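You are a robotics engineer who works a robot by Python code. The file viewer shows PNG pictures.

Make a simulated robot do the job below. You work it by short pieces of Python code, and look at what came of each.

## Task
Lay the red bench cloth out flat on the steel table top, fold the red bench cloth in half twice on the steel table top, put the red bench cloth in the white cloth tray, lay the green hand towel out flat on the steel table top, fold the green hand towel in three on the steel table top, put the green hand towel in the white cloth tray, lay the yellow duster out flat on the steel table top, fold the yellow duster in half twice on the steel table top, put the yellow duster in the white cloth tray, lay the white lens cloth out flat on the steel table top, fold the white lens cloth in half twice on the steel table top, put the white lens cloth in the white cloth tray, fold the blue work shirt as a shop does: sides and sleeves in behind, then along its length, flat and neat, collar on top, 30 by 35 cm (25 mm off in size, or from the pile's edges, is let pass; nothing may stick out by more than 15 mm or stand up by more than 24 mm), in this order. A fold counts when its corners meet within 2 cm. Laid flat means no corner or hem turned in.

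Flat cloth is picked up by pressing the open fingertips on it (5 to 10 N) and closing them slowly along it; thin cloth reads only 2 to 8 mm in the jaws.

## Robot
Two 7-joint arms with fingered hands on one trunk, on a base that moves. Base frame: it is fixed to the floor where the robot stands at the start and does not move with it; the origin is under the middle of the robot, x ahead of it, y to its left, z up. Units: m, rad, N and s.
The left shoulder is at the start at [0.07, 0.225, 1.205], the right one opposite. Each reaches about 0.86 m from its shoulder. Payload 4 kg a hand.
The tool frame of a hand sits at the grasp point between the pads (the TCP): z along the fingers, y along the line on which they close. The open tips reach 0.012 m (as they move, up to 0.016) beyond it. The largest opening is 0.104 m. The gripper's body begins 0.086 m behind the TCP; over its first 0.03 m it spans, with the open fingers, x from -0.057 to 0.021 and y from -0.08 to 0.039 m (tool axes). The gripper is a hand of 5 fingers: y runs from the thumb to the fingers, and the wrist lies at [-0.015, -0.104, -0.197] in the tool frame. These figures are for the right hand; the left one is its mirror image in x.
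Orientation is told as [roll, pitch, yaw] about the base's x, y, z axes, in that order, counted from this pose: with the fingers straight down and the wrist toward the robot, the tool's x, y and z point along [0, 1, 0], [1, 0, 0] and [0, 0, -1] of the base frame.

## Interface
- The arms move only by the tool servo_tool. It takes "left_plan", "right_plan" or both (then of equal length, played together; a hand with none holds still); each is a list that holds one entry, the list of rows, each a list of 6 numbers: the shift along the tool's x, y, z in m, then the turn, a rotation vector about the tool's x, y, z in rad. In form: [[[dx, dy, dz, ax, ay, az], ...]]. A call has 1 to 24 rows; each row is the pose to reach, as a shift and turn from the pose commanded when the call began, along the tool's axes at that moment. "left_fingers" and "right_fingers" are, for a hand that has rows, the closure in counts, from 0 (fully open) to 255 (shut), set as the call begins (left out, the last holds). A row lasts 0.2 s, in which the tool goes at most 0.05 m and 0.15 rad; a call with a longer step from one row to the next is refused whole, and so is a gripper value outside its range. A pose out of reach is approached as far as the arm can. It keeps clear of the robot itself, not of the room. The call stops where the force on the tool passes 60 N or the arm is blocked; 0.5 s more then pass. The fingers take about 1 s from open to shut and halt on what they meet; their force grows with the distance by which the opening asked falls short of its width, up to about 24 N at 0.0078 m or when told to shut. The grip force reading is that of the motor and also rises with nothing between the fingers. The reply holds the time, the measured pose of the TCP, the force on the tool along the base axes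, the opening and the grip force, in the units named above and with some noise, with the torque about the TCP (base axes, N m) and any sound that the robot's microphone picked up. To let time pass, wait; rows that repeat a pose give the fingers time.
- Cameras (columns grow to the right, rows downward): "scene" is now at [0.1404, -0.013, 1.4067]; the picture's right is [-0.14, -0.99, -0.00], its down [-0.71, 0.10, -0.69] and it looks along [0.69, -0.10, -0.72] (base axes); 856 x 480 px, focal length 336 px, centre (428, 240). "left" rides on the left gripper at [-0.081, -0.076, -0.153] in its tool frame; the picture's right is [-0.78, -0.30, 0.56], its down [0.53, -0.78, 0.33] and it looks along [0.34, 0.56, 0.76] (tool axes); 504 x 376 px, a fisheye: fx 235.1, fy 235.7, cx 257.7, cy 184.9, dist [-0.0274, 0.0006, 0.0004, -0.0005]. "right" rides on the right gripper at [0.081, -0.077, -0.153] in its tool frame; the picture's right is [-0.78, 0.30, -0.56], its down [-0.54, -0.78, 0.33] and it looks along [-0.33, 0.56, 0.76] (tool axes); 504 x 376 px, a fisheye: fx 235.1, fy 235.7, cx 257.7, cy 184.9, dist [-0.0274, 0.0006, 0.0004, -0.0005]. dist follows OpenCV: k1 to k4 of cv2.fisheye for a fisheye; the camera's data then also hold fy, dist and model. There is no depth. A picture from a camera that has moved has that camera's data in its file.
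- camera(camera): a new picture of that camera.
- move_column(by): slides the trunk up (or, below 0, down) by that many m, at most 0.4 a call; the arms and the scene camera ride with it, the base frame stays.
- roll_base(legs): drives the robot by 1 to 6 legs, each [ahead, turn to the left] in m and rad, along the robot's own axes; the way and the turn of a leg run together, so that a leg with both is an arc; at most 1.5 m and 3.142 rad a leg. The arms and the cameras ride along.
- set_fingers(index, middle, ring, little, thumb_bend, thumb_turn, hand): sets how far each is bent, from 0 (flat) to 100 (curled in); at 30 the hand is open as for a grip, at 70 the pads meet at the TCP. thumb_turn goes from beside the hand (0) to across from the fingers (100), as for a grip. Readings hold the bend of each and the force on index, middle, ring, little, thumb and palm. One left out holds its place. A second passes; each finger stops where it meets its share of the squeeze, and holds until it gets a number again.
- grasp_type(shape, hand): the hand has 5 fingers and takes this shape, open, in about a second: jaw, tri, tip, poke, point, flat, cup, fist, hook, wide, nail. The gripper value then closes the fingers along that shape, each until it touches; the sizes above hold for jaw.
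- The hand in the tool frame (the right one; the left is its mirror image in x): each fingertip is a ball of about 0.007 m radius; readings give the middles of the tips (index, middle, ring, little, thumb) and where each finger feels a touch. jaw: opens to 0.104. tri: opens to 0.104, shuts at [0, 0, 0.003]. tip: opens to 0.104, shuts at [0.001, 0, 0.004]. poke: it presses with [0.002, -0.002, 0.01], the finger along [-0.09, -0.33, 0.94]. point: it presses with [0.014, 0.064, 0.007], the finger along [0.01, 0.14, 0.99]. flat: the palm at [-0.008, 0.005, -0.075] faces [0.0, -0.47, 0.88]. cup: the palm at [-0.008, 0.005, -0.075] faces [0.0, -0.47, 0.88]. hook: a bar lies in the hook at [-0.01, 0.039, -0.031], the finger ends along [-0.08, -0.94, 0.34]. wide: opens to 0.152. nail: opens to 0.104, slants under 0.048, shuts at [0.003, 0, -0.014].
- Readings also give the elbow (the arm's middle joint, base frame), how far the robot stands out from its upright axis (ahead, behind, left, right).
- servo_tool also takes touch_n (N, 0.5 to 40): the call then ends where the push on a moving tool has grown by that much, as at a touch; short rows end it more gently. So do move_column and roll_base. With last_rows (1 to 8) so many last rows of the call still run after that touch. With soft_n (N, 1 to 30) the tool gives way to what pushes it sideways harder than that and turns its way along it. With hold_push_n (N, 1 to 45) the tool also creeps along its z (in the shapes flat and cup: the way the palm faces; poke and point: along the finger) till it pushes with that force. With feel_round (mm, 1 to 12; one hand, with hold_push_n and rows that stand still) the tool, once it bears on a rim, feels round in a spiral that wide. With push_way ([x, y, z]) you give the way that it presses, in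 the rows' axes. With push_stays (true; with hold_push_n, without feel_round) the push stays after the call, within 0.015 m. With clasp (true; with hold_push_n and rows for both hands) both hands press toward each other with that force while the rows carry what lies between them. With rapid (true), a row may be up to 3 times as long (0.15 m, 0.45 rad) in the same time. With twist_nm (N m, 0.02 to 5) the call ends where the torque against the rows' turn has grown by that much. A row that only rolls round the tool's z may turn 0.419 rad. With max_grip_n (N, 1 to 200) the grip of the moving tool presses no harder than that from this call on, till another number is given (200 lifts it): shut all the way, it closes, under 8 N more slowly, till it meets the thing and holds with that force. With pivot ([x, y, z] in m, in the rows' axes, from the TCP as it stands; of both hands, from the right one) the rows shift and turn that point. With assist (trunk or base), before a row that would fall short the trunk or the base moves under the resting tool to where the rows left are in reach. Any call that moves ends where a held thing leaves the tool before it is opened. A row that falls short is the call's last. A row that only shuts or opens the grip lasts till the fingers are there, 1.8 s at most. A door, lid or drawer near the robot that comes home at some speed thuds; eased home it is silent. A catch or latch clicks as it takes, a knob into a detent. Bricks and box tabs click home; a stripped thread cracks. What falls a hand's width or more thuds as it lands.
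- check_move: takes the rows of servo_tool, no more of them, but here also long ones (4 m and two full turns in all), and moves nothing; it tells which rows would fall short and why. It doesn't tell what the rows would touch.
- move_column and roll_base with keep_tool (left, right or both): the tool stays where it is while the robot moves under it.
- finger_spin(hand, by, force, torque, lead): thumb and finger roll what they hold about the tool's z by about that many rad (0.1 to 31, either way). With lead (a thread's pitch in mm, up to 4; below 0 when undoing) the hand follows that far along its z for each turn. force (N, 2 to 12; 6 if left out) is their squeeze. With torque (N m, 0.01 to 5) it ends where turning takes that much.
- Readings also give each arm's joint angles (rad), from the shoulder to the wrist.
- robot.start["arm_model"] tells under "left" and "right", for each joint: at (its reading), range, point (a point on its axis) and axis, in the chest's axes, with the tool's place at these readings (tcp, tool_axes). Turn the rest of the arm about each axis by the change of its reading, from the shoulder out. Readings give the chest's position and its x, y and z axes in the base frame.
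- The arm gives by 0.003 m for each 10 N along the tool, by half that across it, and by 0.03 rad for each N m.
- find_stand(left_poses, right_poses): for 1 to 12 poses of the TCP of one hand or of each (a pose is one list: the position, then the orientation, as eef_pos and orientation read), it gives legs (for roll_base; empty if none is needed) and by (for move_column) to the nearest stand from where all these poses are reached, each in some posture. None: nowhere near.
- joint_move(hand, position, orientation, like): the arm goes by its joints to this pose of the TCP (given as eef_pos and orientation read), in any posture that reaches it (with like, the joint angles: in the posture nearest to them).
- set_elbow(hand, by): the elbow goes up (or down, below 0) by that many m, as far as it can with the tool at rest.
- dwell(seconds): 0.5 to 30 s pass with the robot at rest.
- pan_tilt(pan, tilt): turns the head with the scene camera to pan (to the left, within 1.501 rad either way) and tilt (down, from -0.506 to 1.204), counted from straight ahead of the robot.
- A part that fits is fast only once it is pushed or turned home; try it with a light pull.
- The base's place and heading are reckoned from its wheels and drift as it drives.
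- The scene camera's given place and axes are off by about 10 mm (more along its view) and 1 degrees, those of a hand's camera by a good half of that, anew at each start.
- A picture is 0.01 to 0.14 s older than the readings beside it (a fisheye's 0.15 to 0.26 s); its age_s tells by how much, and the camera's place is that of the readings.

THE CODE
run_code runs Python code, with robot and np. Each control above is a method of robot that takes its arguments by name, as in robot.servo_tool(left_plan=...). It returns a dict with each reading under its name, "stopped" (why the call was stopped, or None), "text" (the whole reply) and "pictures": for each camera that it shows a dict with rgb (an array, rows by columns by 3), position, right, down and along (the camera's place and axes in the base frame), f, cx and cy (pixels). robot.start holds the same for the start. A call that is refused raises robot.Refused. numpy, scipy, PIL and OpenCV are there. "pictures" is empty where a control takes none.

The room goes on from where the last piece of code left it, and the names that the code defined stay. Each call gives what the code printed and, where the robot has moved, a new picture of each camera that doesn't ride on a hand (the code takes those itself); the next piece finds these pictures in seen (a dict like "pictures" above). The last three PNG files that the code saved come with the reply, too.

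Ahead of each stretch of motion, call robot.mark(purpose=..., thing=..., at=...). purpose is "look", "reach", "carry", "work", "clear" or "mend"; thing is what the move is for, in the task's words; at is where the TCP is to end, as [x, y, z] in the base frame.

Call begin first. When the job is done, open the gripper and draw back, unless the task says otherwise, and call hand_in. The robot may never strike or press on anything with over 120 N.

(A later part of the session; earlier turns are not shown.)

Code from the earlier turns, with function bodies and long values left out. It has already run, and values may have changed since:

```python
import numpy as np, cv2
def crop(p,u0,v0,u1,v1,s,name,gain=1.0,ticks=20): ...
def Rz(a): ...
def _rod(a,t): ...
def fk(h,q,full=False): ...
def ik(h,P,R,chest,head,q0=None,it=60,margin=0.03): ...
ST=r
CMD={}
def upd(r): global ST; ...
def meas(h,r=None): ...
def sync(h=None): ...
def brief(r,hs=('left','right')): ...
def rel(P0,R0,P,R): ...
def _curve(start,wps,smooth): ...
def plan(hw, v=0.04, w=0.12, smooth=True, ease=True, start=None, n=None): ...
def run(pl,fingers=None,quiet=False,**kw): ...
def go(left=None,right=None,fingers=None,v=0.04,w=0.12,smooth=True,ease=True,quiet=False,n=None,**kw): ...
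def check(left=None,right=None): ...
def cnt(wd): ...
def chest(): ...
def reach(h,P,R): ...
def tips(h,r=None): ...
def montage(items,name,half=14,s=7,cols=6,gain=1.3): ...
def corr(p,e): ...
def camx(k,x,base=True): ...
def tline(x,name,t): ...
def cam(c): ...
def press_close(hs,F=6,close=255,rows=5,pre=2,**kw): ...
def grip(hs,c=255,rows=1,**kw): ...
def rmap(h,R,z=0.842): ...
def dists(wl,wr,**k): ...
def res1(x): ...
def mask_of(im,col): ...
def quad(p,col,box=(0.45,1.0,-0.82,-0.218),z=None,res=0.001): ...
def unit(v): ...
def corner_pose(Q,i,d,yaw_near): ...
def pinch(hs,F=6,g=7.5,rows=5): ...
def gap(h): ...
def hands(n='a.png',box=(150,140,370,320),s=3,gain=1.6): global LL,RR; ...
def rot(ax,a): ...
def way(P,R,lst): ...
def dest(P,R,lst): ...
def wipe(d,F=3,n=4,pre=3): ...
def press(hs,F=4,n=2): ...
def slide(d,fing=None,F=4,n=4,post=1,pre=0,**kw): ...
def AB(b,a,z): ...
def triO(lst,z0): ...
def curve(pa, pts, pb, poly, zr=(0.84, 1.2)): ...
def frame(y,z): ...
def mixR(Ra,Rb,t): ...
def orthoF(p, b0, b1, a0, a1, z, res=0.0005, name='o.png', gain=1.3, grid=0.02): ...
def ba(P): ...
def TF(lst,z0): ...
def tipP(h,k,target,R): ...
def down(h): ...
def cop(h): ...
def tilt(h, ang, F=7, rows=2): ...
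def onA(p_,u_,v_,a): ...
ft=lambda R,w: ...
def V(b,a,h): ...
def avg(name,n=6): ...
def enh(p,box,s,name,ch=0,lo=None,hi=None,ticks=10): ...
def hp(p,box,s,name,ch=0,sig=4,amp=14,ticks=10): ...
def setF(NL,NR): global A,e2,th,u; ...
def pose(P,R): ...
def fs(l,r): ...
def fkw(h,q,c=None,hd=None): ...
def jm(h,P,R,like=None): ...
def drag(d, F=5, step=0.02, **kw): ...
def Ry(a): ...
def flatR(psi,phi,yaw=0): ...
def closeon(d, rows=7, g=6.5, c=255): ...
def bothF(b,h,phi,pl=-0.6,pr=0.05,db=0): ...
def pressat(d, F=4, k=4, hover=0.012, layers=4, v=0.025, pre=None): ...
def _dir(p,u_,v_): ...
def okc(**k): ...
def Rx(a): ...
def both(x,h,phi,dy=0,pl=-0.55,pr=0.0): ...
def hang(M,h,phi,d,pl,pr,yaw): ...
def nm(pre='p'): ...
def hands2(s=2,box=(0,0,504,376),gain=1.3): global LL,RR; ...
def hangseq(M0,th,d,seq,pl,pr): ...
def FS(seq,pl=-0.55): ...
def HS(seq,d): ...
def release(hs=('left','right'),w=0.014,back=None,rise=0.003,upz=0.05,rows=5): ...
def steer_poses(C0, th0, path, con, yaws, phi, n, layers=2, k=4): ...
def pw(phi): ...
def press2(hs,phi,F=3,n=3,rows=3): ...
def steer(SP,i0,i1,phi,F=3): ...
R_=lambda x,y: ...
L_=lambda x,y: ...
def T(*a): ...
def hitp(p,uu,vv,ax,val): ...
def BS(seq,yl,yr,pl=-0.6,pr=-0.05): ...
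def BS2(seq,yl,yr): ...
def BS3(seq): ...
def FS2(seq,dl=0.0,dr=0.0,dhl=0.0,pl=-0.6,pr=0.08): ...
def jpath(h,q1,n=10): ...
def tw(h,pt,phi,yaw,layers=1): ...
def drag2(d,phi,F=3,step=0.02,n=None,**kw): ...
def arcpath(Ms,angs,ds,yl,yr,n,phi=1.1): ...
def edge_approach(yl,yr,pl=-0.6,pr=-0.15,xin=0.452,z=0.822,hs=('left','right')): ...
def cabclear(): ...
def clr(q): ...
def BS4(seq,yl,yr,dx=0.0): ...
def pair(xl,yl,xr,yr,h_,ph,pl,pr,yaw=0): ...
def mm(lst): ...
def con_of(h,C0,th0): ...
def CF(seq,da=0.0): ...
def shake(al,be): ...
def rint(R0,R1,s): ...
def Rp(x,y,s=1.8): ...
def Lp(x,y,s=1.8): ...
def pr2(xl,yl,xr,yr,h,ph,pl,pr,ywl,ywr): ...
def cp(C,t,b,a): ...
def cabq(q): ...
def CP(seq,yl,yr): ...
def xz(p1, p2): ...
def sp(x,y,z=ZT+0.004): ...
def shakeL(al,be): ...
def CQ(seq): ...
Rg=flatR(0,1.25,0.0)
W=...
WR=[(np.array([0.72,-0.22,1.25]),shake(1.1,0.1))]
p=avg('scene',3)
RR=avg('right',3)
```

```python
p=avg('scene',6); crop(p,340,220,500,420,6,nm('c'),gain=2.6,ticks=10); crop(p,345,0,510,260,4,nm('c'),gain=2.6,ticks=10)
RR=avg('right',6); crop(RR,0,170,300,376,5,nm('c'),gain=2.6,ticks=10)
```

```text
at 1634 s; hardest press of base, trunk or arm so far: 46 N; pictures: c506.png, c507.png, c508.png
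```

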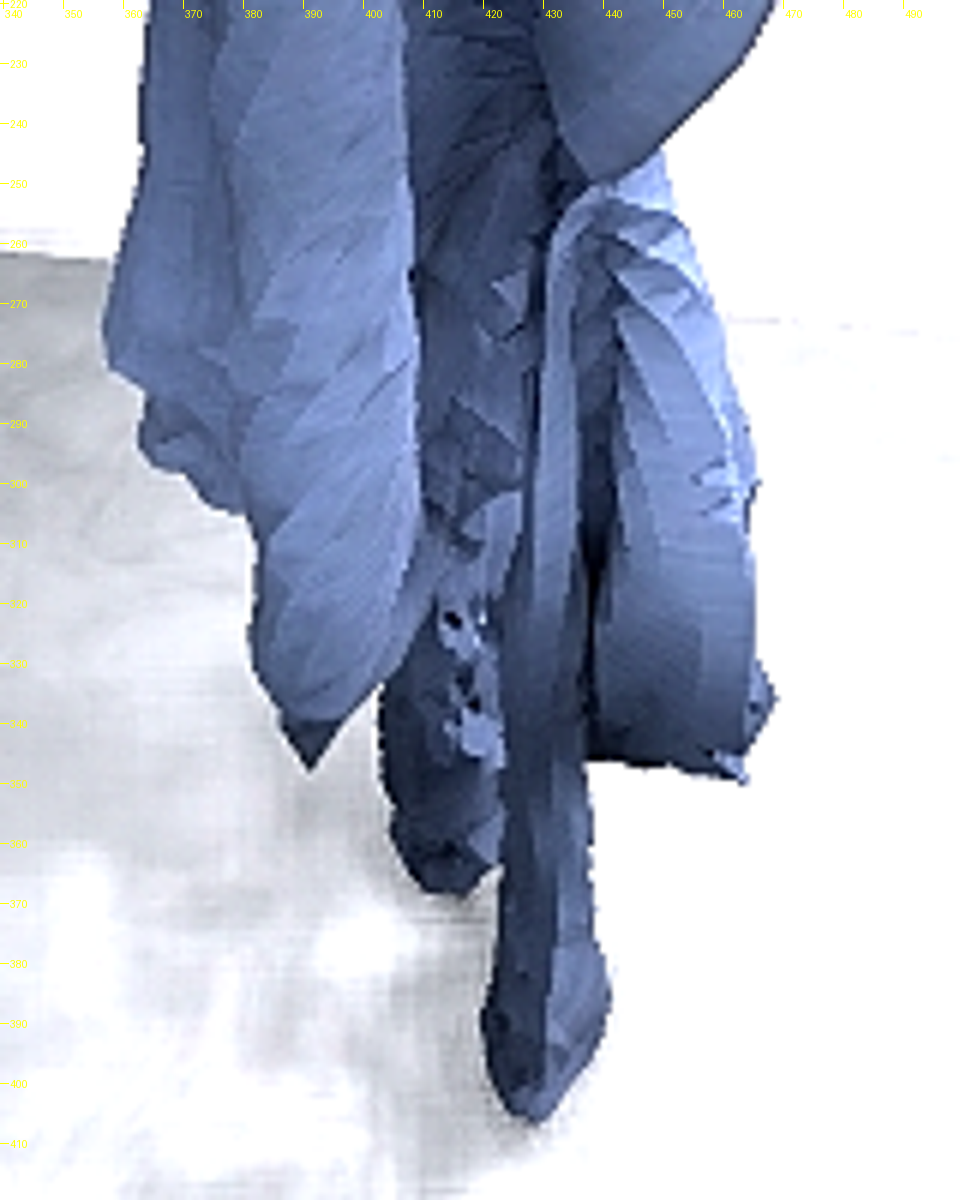

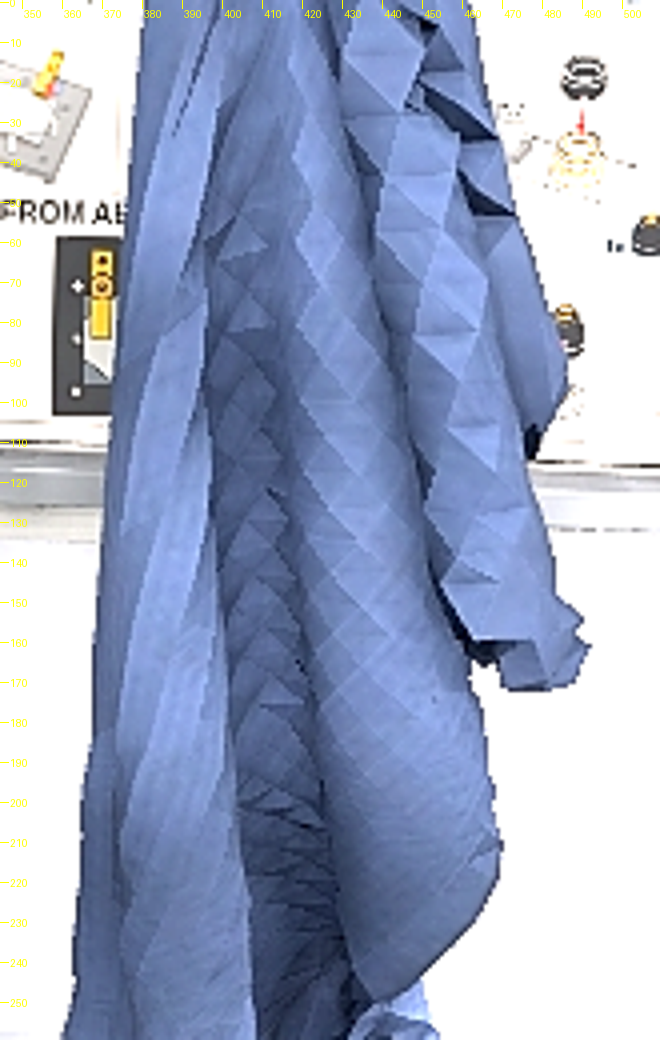

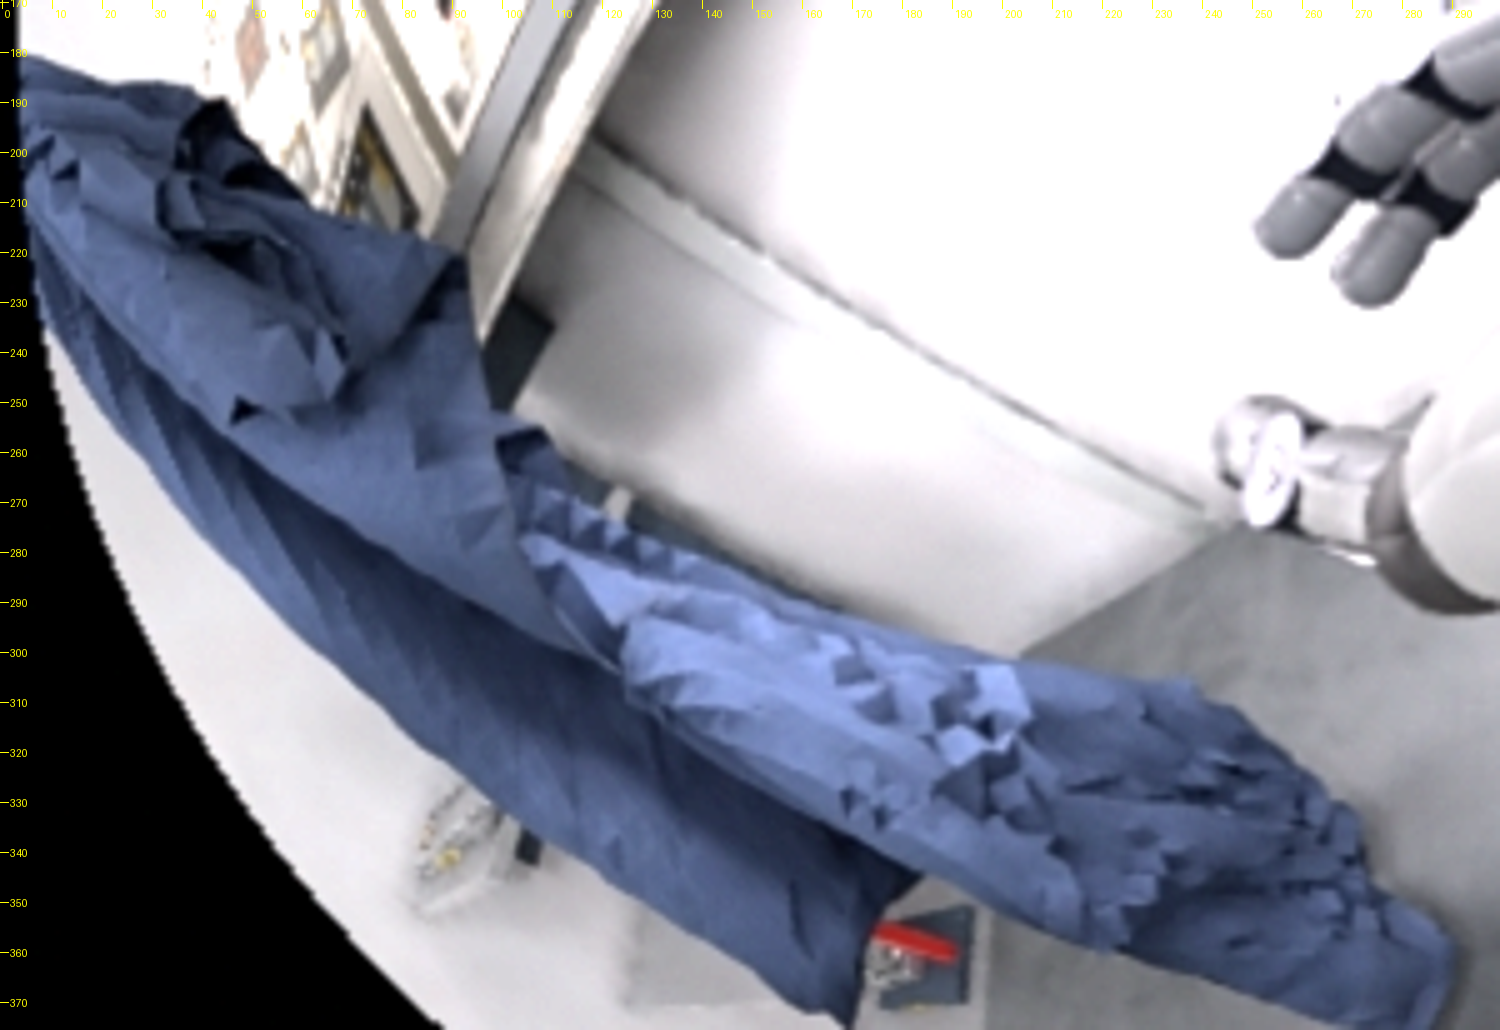

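```python
PL=CMD['left'][0]
WL=[(np.array([0.76,0.12,1.66]),flatR(0,0.5,-1.1)),(np.array([0.74,0.11,1.68]),flatR(0,0.55,-1.75))]
WR=[(np.array([0.70,-0.18,1.17]),rint(CMD['right'][1],flatR(0,0.75,1.15),0.5)),(np.array([0.67,-0.13,1.10]),flatR(0,0.75,1.15))]
robot.mark(purpose='look',thing='blue work shirt',at=[0.74,0.11,1.68])
if okc(left=WL,right=WR):
    go(left=WL,right=WR,w=0.1); upd(robot.dwell(seconds=1.5))
    p=avg('scene',2); crop(p,310,0,560,450,2,nm('c'),gain=2.4,ticks=20)
    RR=avg('right',3); crop(RR,40,0,340,376,3,nm('c'),gain=2.2,ticks=20)
else: check(left=WL,right=WR)
```

```text
left p [0.7402, 0.1085, 1.684] o [0.004, -1.014, -1.753] F [0.8, -0.5, -3.0] w 0.0 gf 11.5 ff [0.0, 0.0, 0.0, 0.0, 0.0, 0.1] el [0.5994, 0.3611, 1.4616]
right p [0.6708, -0.1322, 1.1021] o [0.001, -0.819, 1.15] F [0.1, -0.1, 0.0] w 0.0211 gf 0.0 ff [0.0, 0.0, 0.0, 0.0, 0.0, 0.0] el [0.2913, -0.3984, 1.1854]
t 1638.2 stopped None
at 1642 s; hardest press of base, trunk or arm so far: 46 N; pictures: scene, c509.png, c510.png
```

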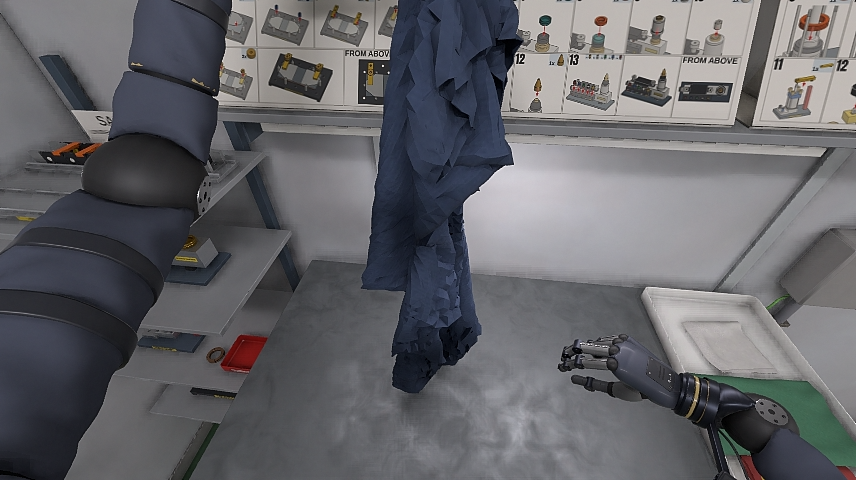

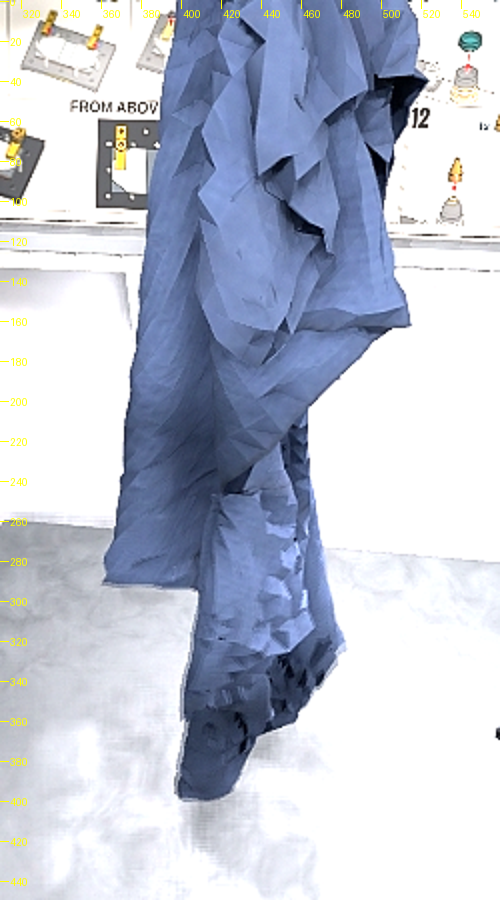

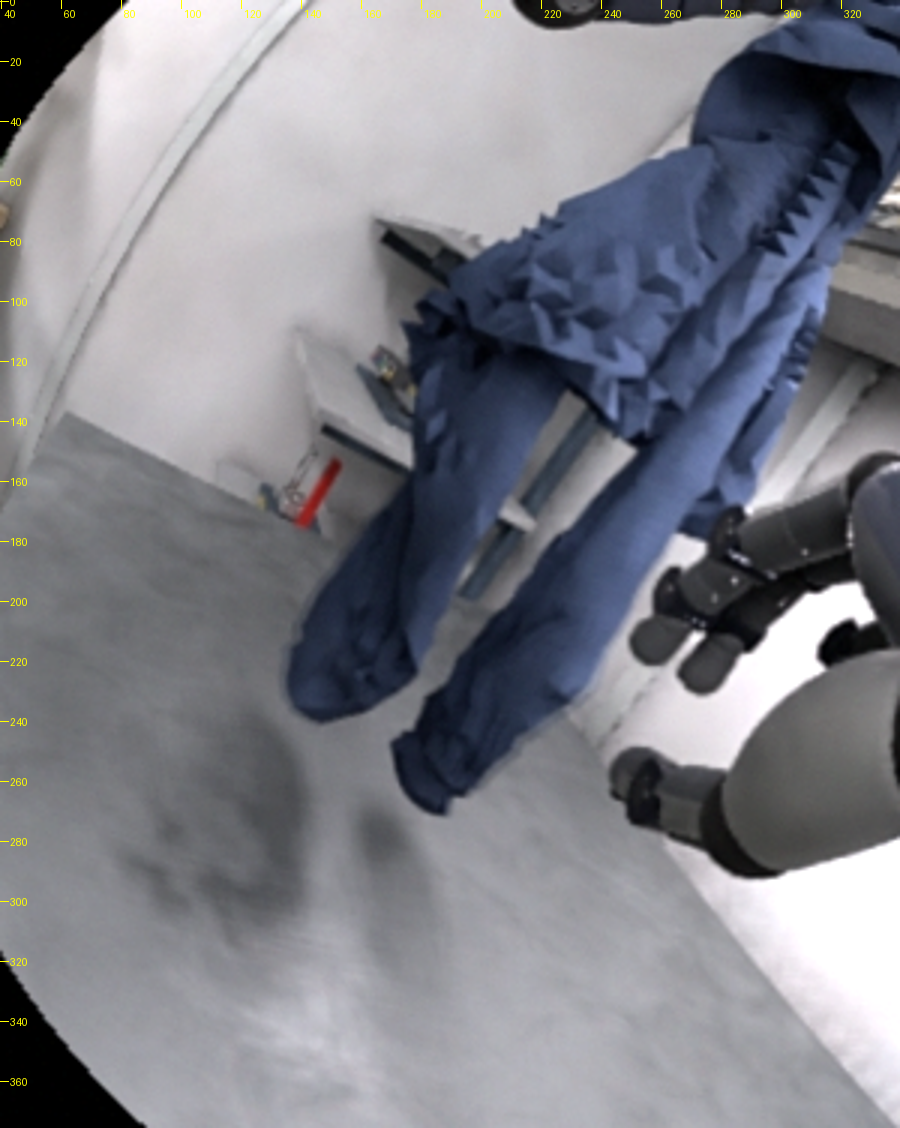

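```python
RR=avg('right',6); crop(RR,160,10,340,190,7,nm('c'),gain=2.2,ticks=10); crop(RR,120,130,280,290,7,nm('c'),gain=2.8,ticks=10)
p=avg('scene',6); crop(p,375,210,500,405,6,nm('c'),gain=3.0,ticks=10)
```

```text
at 1642 s; hardest press of base, trunk or arm so far: 46 N; pictures: c511.png, c512.png, c513.png
```

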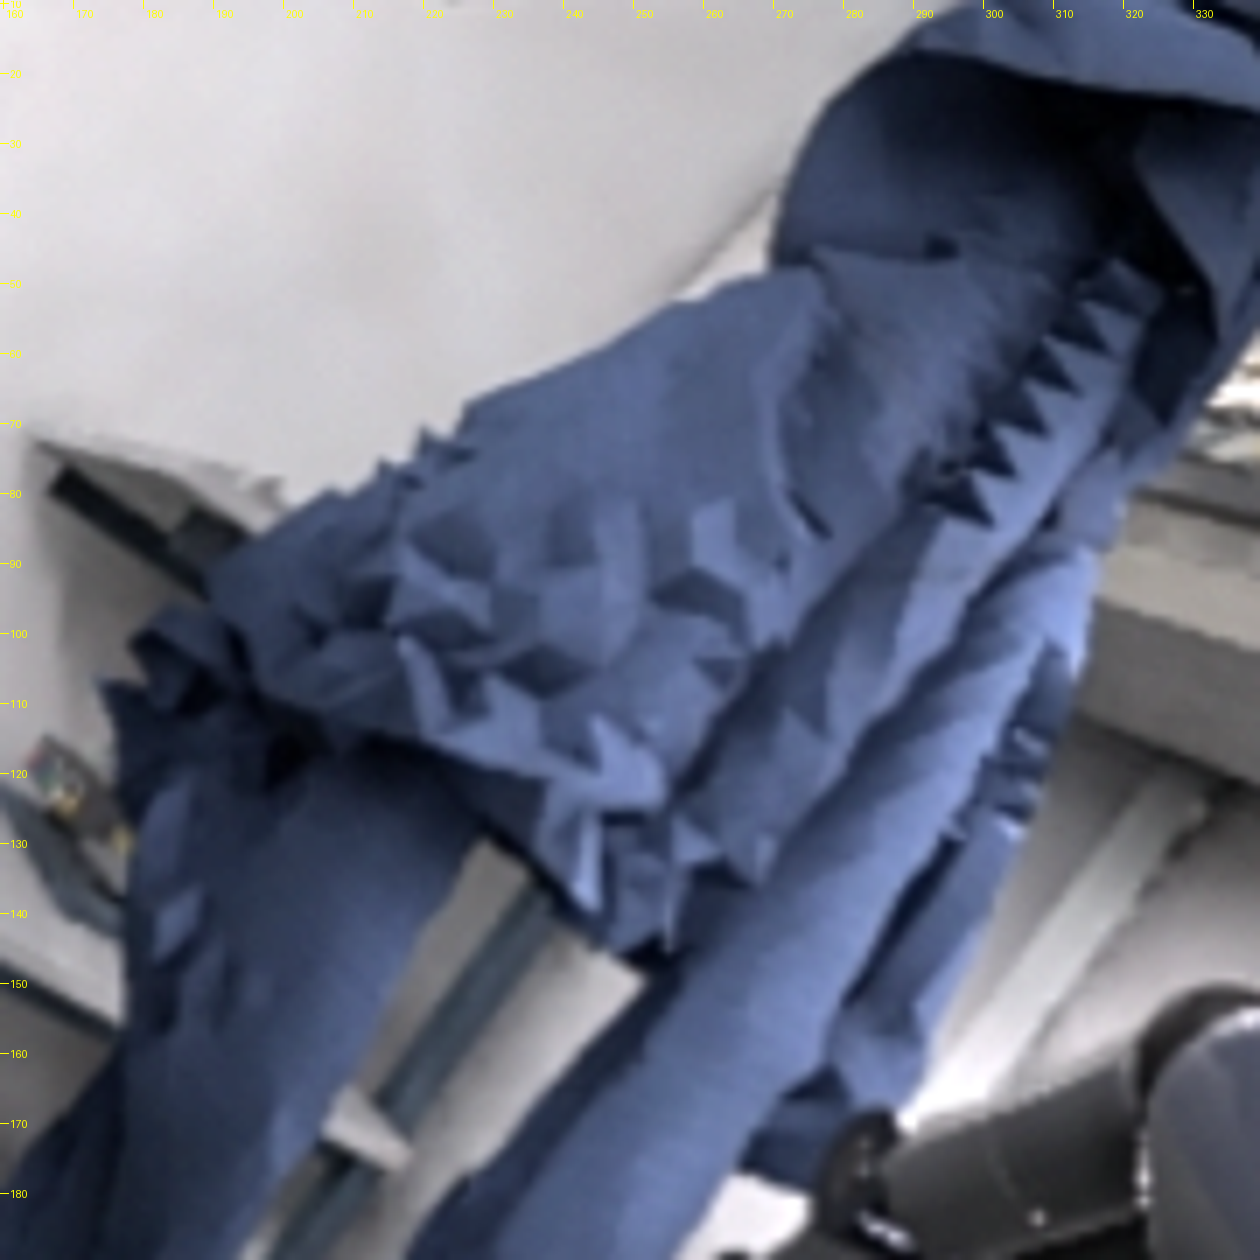

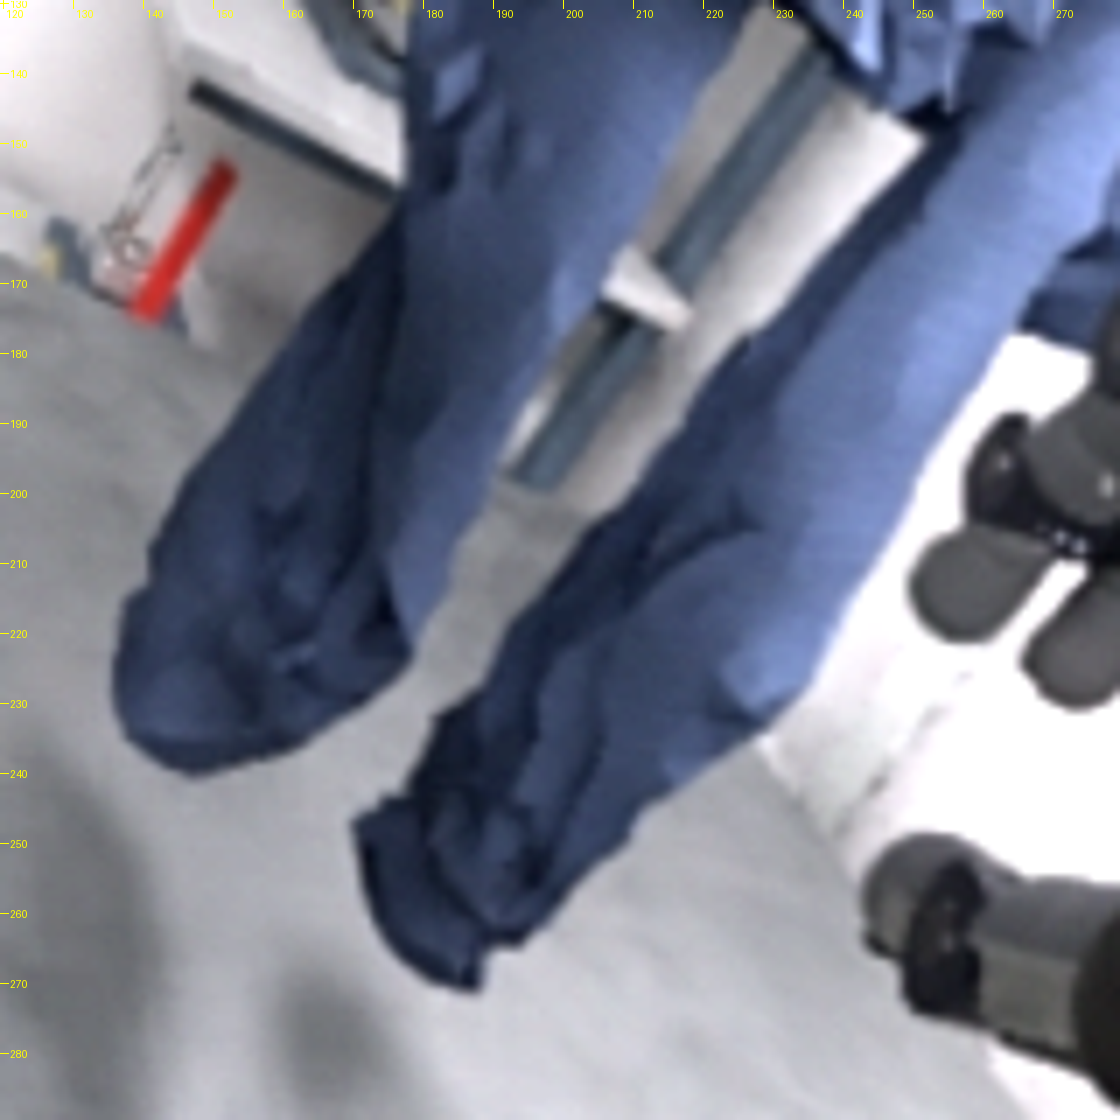

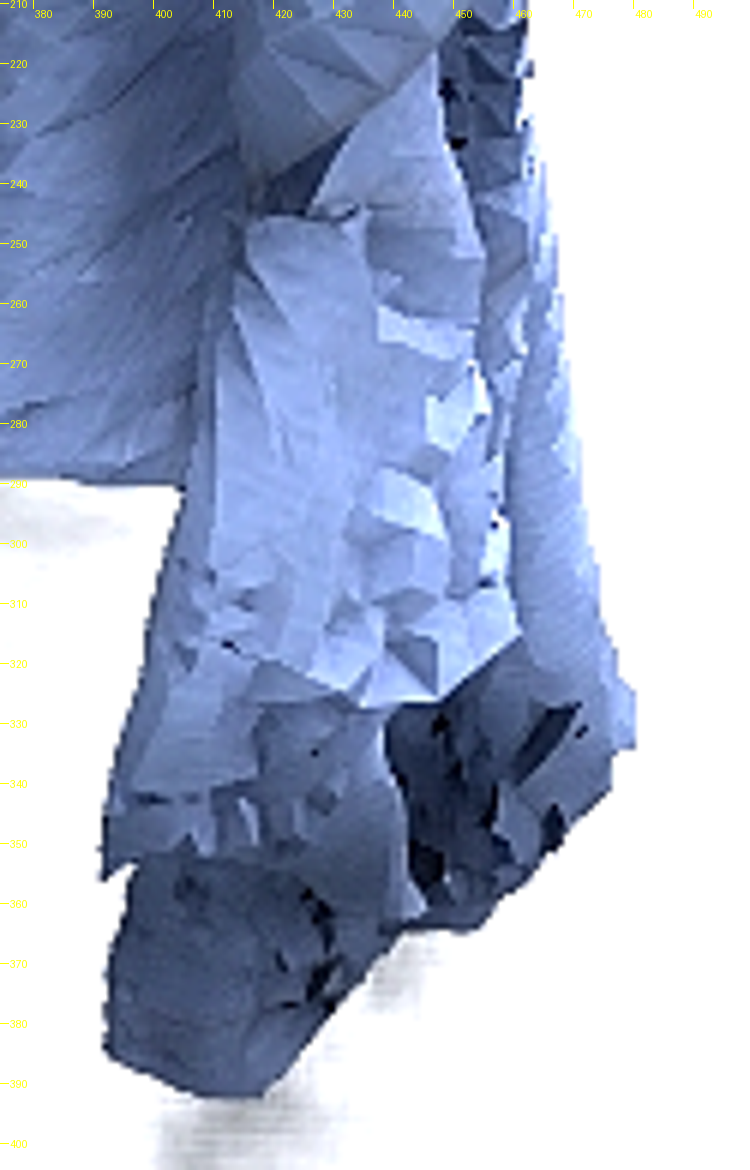

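```python
E1=T((p,410,391),(RR,147,240)); E1b=T((p,392,385),(RR,136,225)); E1c=T((p,438,366),(RR,178,223))
E2=T((p,452,364),(RR,187,271)); E2b=T((p,480,333),(RR,229,233))
B1=T((p,391,356),(RR,172,106)); B2=T((p,461,315),(RR,253,146)); B3=T((p,434,246),(RR,274,46))
print(np.linalg.norm(E1-CMD['left'][0]))
```

```text
[0.7192 0.1535 0.8637] [0.0111, 0.0111]
[0.7112 0.1987 0.8663] [0.0024, 0.0024]
[0.7295 0.0914 0.9658] [0.0072, 0.0072]
[0.7872 0.063  0.8808] [0.0089, 0.0089]
[0.7773 0.012  1.0229] [0.0012, 0.0012]
[0.6343 0.1604 1.1358] [0.0012, 0.0012]
[0.7324 0.0489 1.1516] [0.0119, 0.0119]
[0.6953 0.1017 1.3233] [0.0037, 0.0037]
0.8177266959201601
at 1642 s; hardest press of base, trunk or arm so far: 46 N; pictures: none, as the robot has not moved
```

```python
robot.mark(purpose='reach',thing='blue work shirt cuff',at=[0.785,0.06,1.0])
Rs=shake(1.0,0.25)
WL=[(np.array([0.74,0.11,1.72]),flatR(0,0.5,-1.75)),(np.array([0.74,0.11,1.765]),flatR(0,0.45,-1.75))]
WR=[(np.array([0.69,-0.11,1.07]),rint(CMD['right'][1],Rs,0.5)),(np.array([0.72,-0.05,1.03]),Rs)]
if okc(left=WL,right=WR):
    go(left=WL,right=WR,fingers={'right':cnt(0.085)}); upd(robot.dwell(seconds=1.0))
    p=avg('scene',3); crop(p,370,230,540,420,5,nm('c'),gain=2.6,ticks=10)
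    RR=avg('right',3); crop(RR,40,100,340,376,4,nm('c'),gain=2.4,ticks=20)
else: check(left=WL,right=WR)
```

```text
left p [0.7404, 0.1062, 1.7667] o [0.003, -1.115, -1.755] F [0.2, -0.1, -2.7] w 0.0 gf 12.2 ff [0.1, 0.0, 0.0, 0.1, 0.1, 0.0] el [0.5908, 0.3386, 1.527]
right p [0.721, -0.0514, 1.0309] o [1.321, 0.003, -0.568] F [-1.2, 0.6, 0.0] w 0.0867 gf 0.0 ff [0.0, 0.0, 0.0, 0.0, 0.0, 0.0] el [0.248, -0.2814, 1.1211]
t 1646.1 stopped None
at 1647 s; hardest press of base, trunk or arm so far: 46 N; pictures: scene, c514.png, c515.png
```

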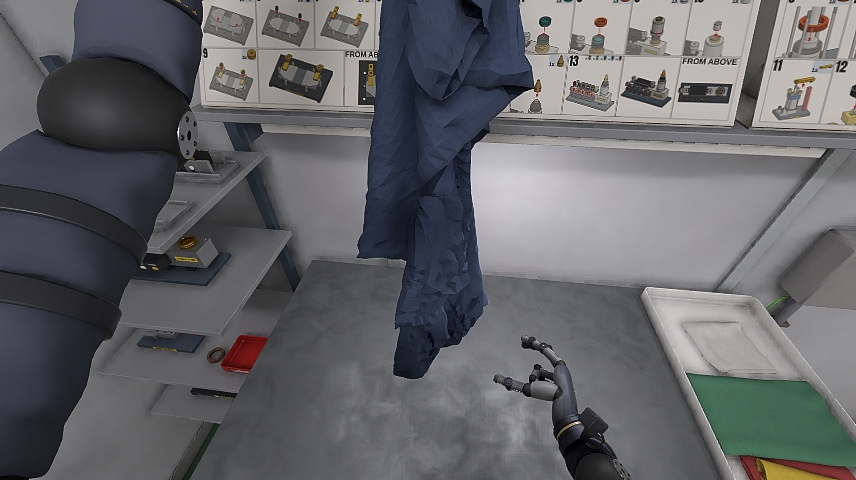

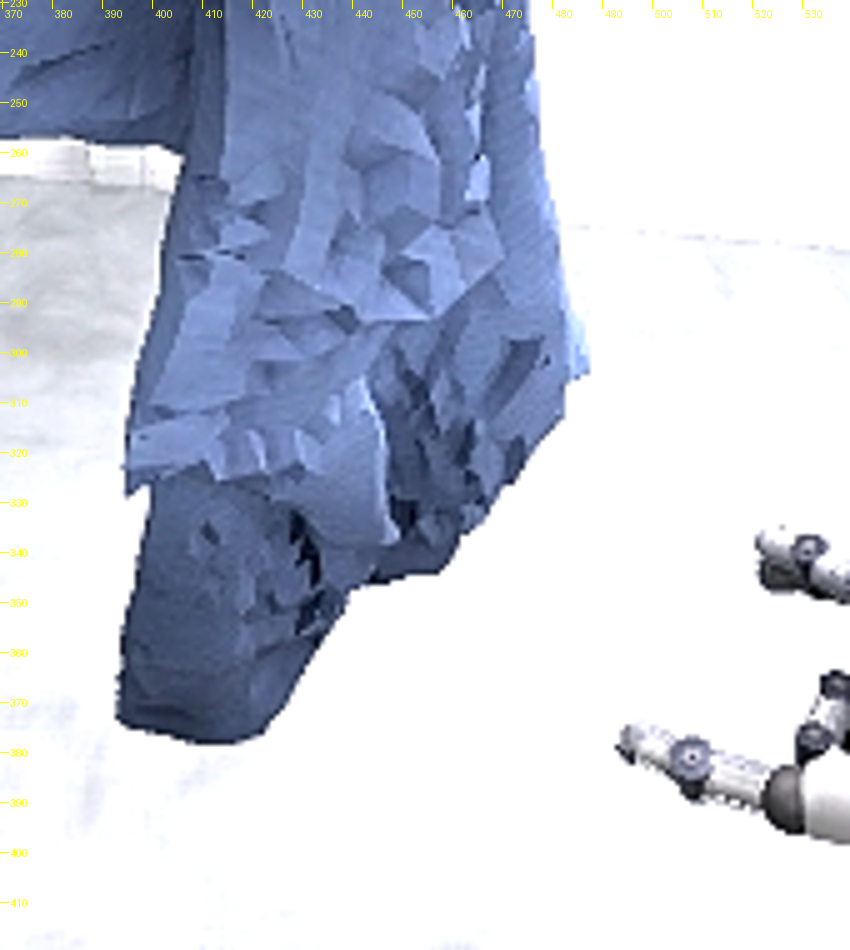

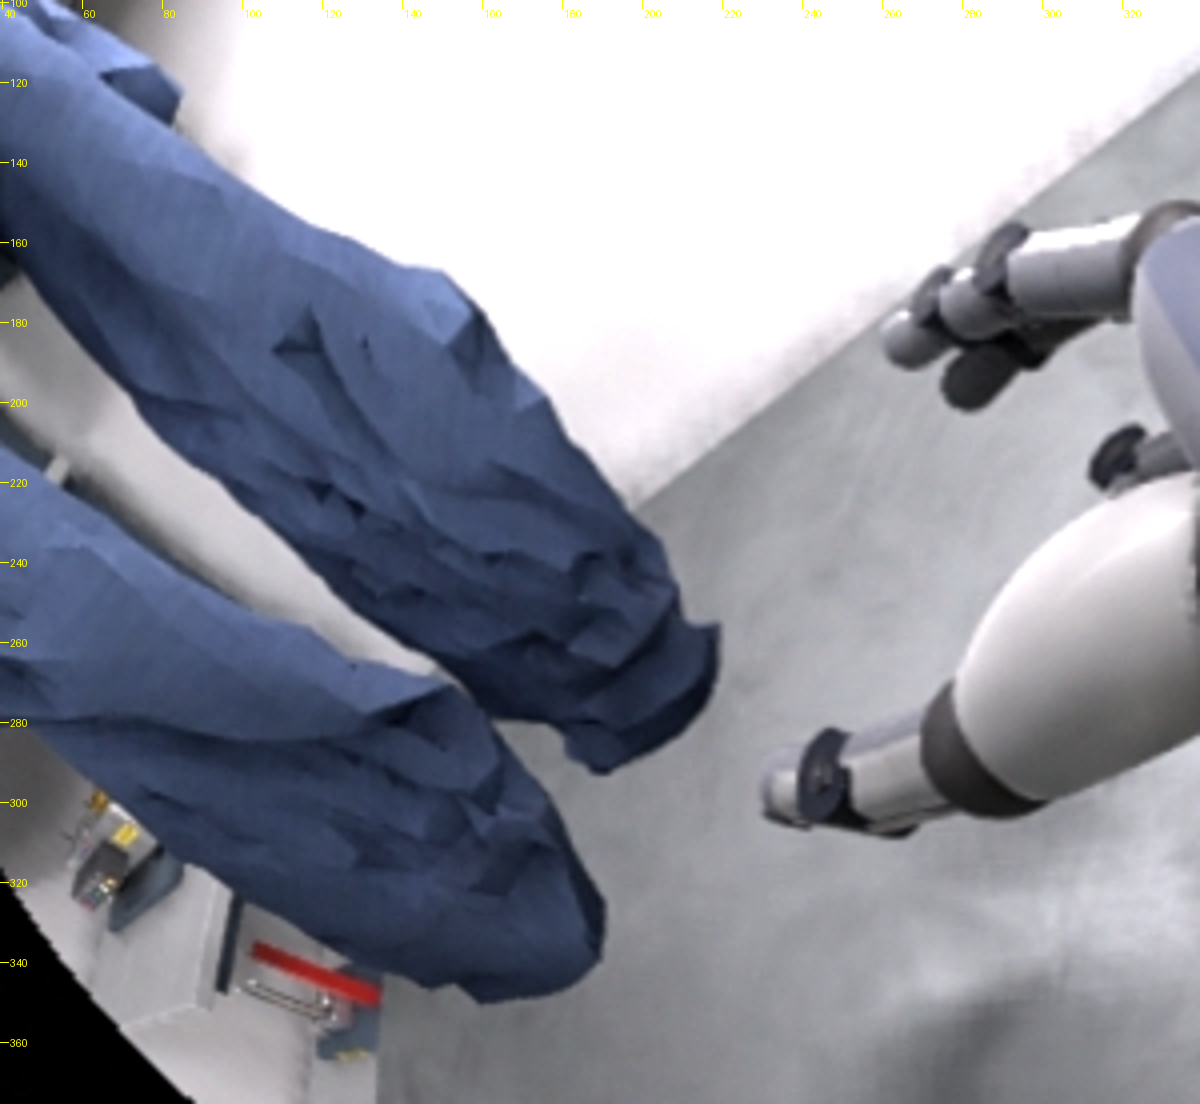

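```python
A1=T((p,458,344),(RR,219,256)); A2=T((p,442,346),(RR,190,293)); A3=T((p,482,313),(RR,176,200)); A4=T((p,463,330),(RR,194,266)); A5=T((p,410,378),(RR,190,335))
print(tips('right'))
```

```text
[0.7831 0.0524 0.9761] [0.0084, 0.0084]
[0.7479 0.0899 0.9948] [0.0042, 0.0042]
[0.7856 0.0142 1.0788] [0.0004, 0.0004]
[0.7666 0.0521 1.0217] [0.0118, 0.0118]
[0.7067 0.1497 0.944 ] [0.007, 0.007]
[[ 0.7655 -0.0734  1.0388]
 [ 0.7624 -0.0767  1.0209]
 [ 0.6816 -0.0987  1.0218]
 [ 0.6758 -0.1054  1.0125]
 [ 0.6789 -0.0227  1.0315]]
at 1647 s; hardest press of base, trunk or arm so far: 46 N; pictures: none, as the robot has not moved
```

```python
Rs=shake(0.85,0.25)
W=[(np.array([0.742,0.01,1.015]),Rs),(np.array([0.768,0.062,1.005]),Rs)]
go(right=W,fingers={'right':cnt(0.07)},v=0.025)
p=avg('scene',2); crop(p,400,280,520,400,7,nm('c'),gain=2.6,ticks=10)
RR=avg('right',2); crop(RR,120,120,350,350,4,nm('c'),gain=2.4,ticks=20)
```

```text
right p [0.7682, 0.0623, 1.0056] o [1.323, 0.001, -0.72] F [-0.2, 1.3, 0.6] w 0.0707 gf 0.0 ff [0.0, 0.1, 0.0, 0.0, 0.0, 0.1] el [0.2901, -0.1563, 1.0944]
t 1649.8 stopped None
at 1651 s; hardest press of base, trunk or arm so far: 46 N; pictures: scene, c516.png, c517.png
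```

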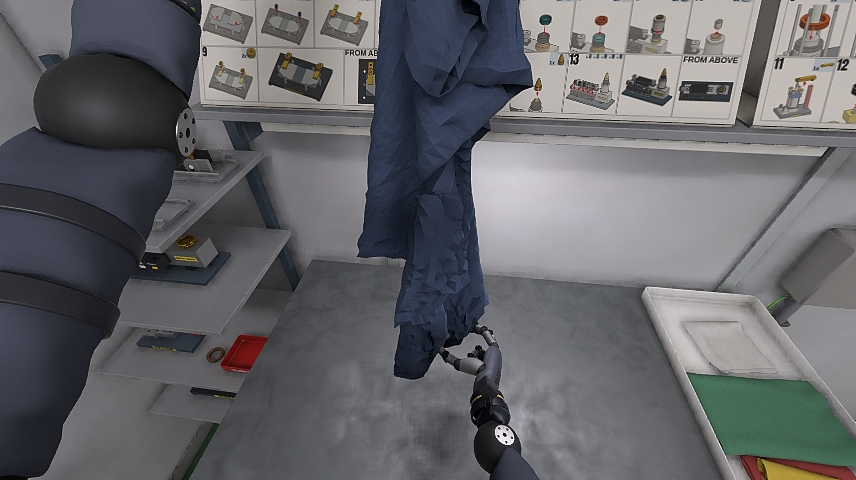

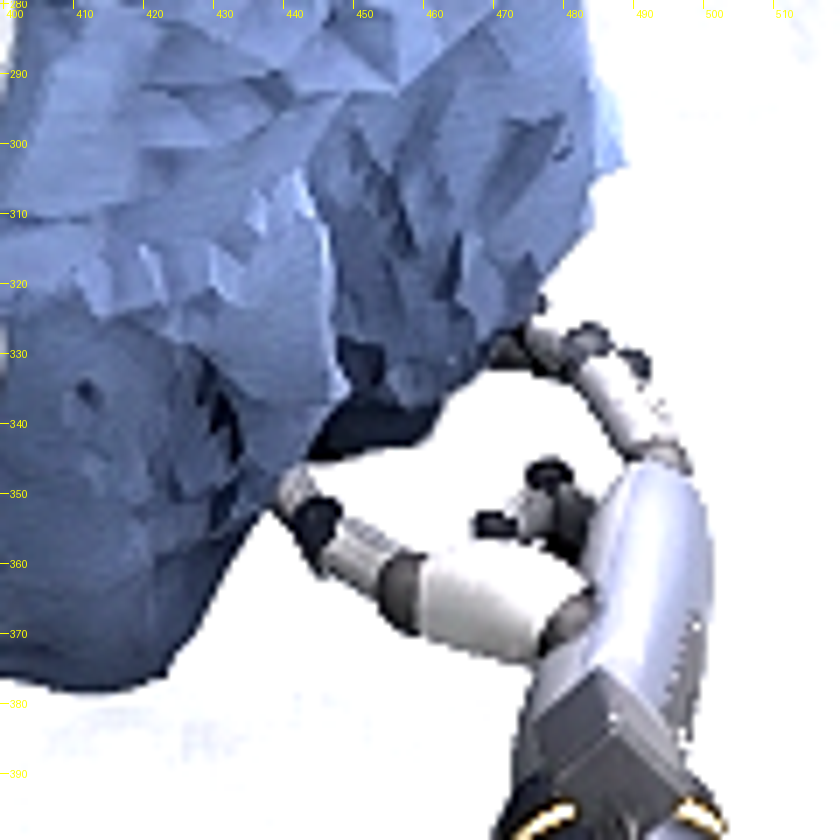

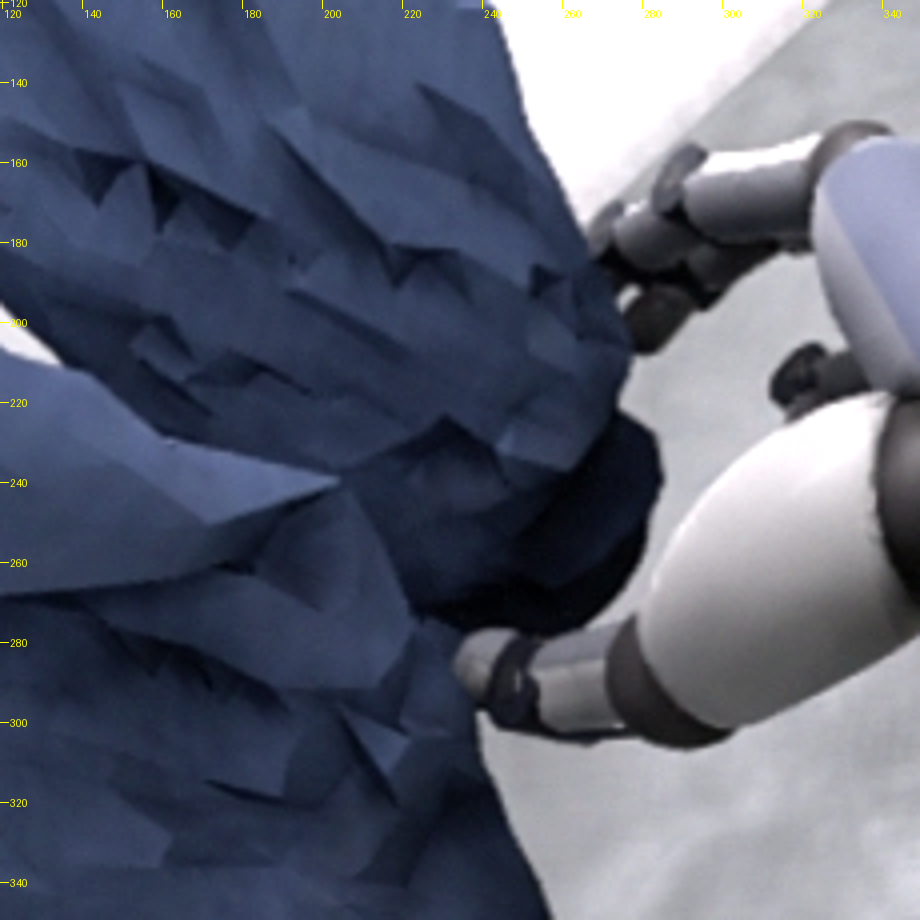

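```python
closeon({'right':[(0.773,0.069,1.005)]},rows=8,g=14)
robot.mark(purpose='work',thing='blue work shirt',at=[0.74,-0.30,1.30])
R0=CMD['right'][1]; R1=flatR(0.2,0.7,0.5)
WR=[(np.array([0.76,-0.06,1.10]),rint(R0,R1,0.4)),(np.array([0.75,-0.20,1.25]),rint(R0,R1,0.8)),(np.array([0.74,-0.27,1.40]),R1)]
WL=[(np.array([0.74,0.15,1.72]),flatR(0,0.5,-1.5)),(np.array([0.75,0.22,1.64]),flatR(0,0.55,-1.2)),(np.array([0.76,0.30,1.55]),flatR(0,0.6,-0.9))]
if okc(left=WL,right=WR):
    go(left=WL,right=WR,v=0.035); print(gap('left'),gap('right'))
    p=avg('scene',3); crop(p,150,0,750,480,2,nm('c'),gain=2.2,ticks=20)
else: check(left=WL,right=WR)
```

```text
right p [0.7732, 0.0687, 1.0053] o [1.323, 0.001, -0.718] F [1.1, -0.8, 0.1] w 0.0192 gf 0.2 ff [0.0, 0.0, 0.0, 0.1, 0.0, 0.0] el [0.2992, -0.1581, 1.0979]
t 1652.9 stopped None 
right gap [0.0348, 0.0369]
left p [0.7621, 0.2983, 1.5486] o [0.006, -0.969, -0.901] F [0.1, -0.3, -2.6] w 0.0 gf 12.3 ff [0.1, 0.0, 0.1, 0.0, 0.0, 0.0] el [0.4424, 0.5515, 1.3404]
right p [0.7392, -0.2698, 1.401] o [0.206, -0.866, 0.495] F [-0.2, 0.6, -0.2] w 0.0002 gf 14.4 ff [0.0, 0.1, 0.0, 0.0, 0.1, 0.0] el [0.2882, -0.4954, 1.3563]
t 1657.6 stopped None 
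[0.0166, 0.0161] [0.0142, 0.0131]
at 1659 s; hardest press of base, trunk or arm so far: 46 N; pictures: scene, c518.png
```

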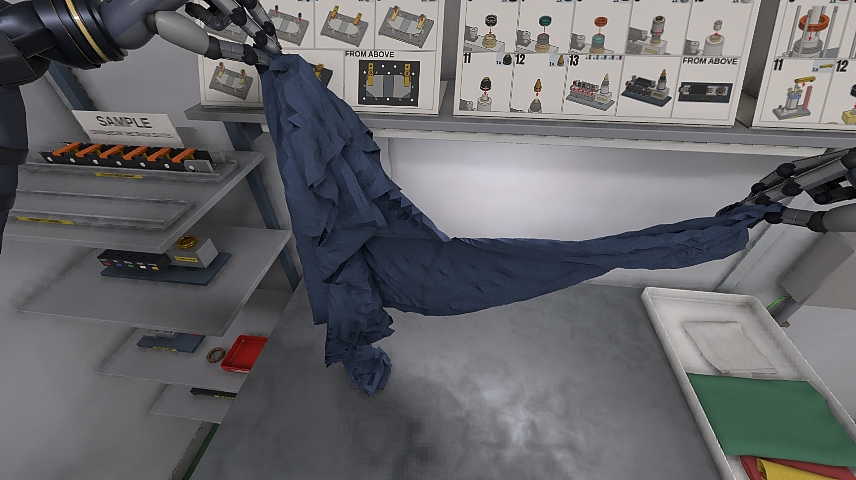

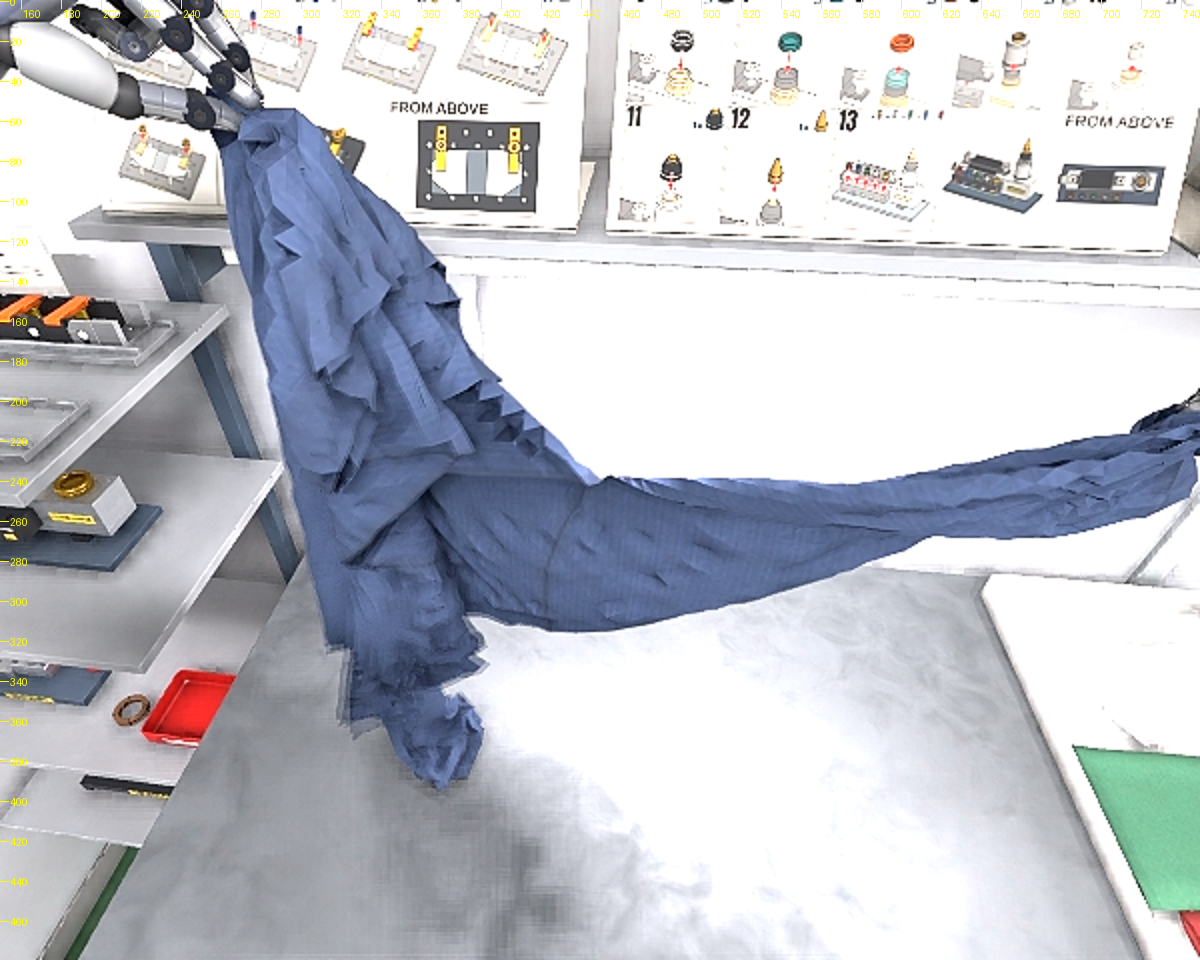

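```python
p=avg('scene',6); crop(p,280,170,480,410,5,nm('c'),gain=2.6,ticks=10); crop(p,245,40,445,260,5,nm('c'),gain=2.6,ticks=10)
hands2(s=1.8,gain=1.8)
```

```text
at 1662 s; hardest press of base, trunk or arm so far: 46 N; pictures: c519.png, c520.png, h521.png
```

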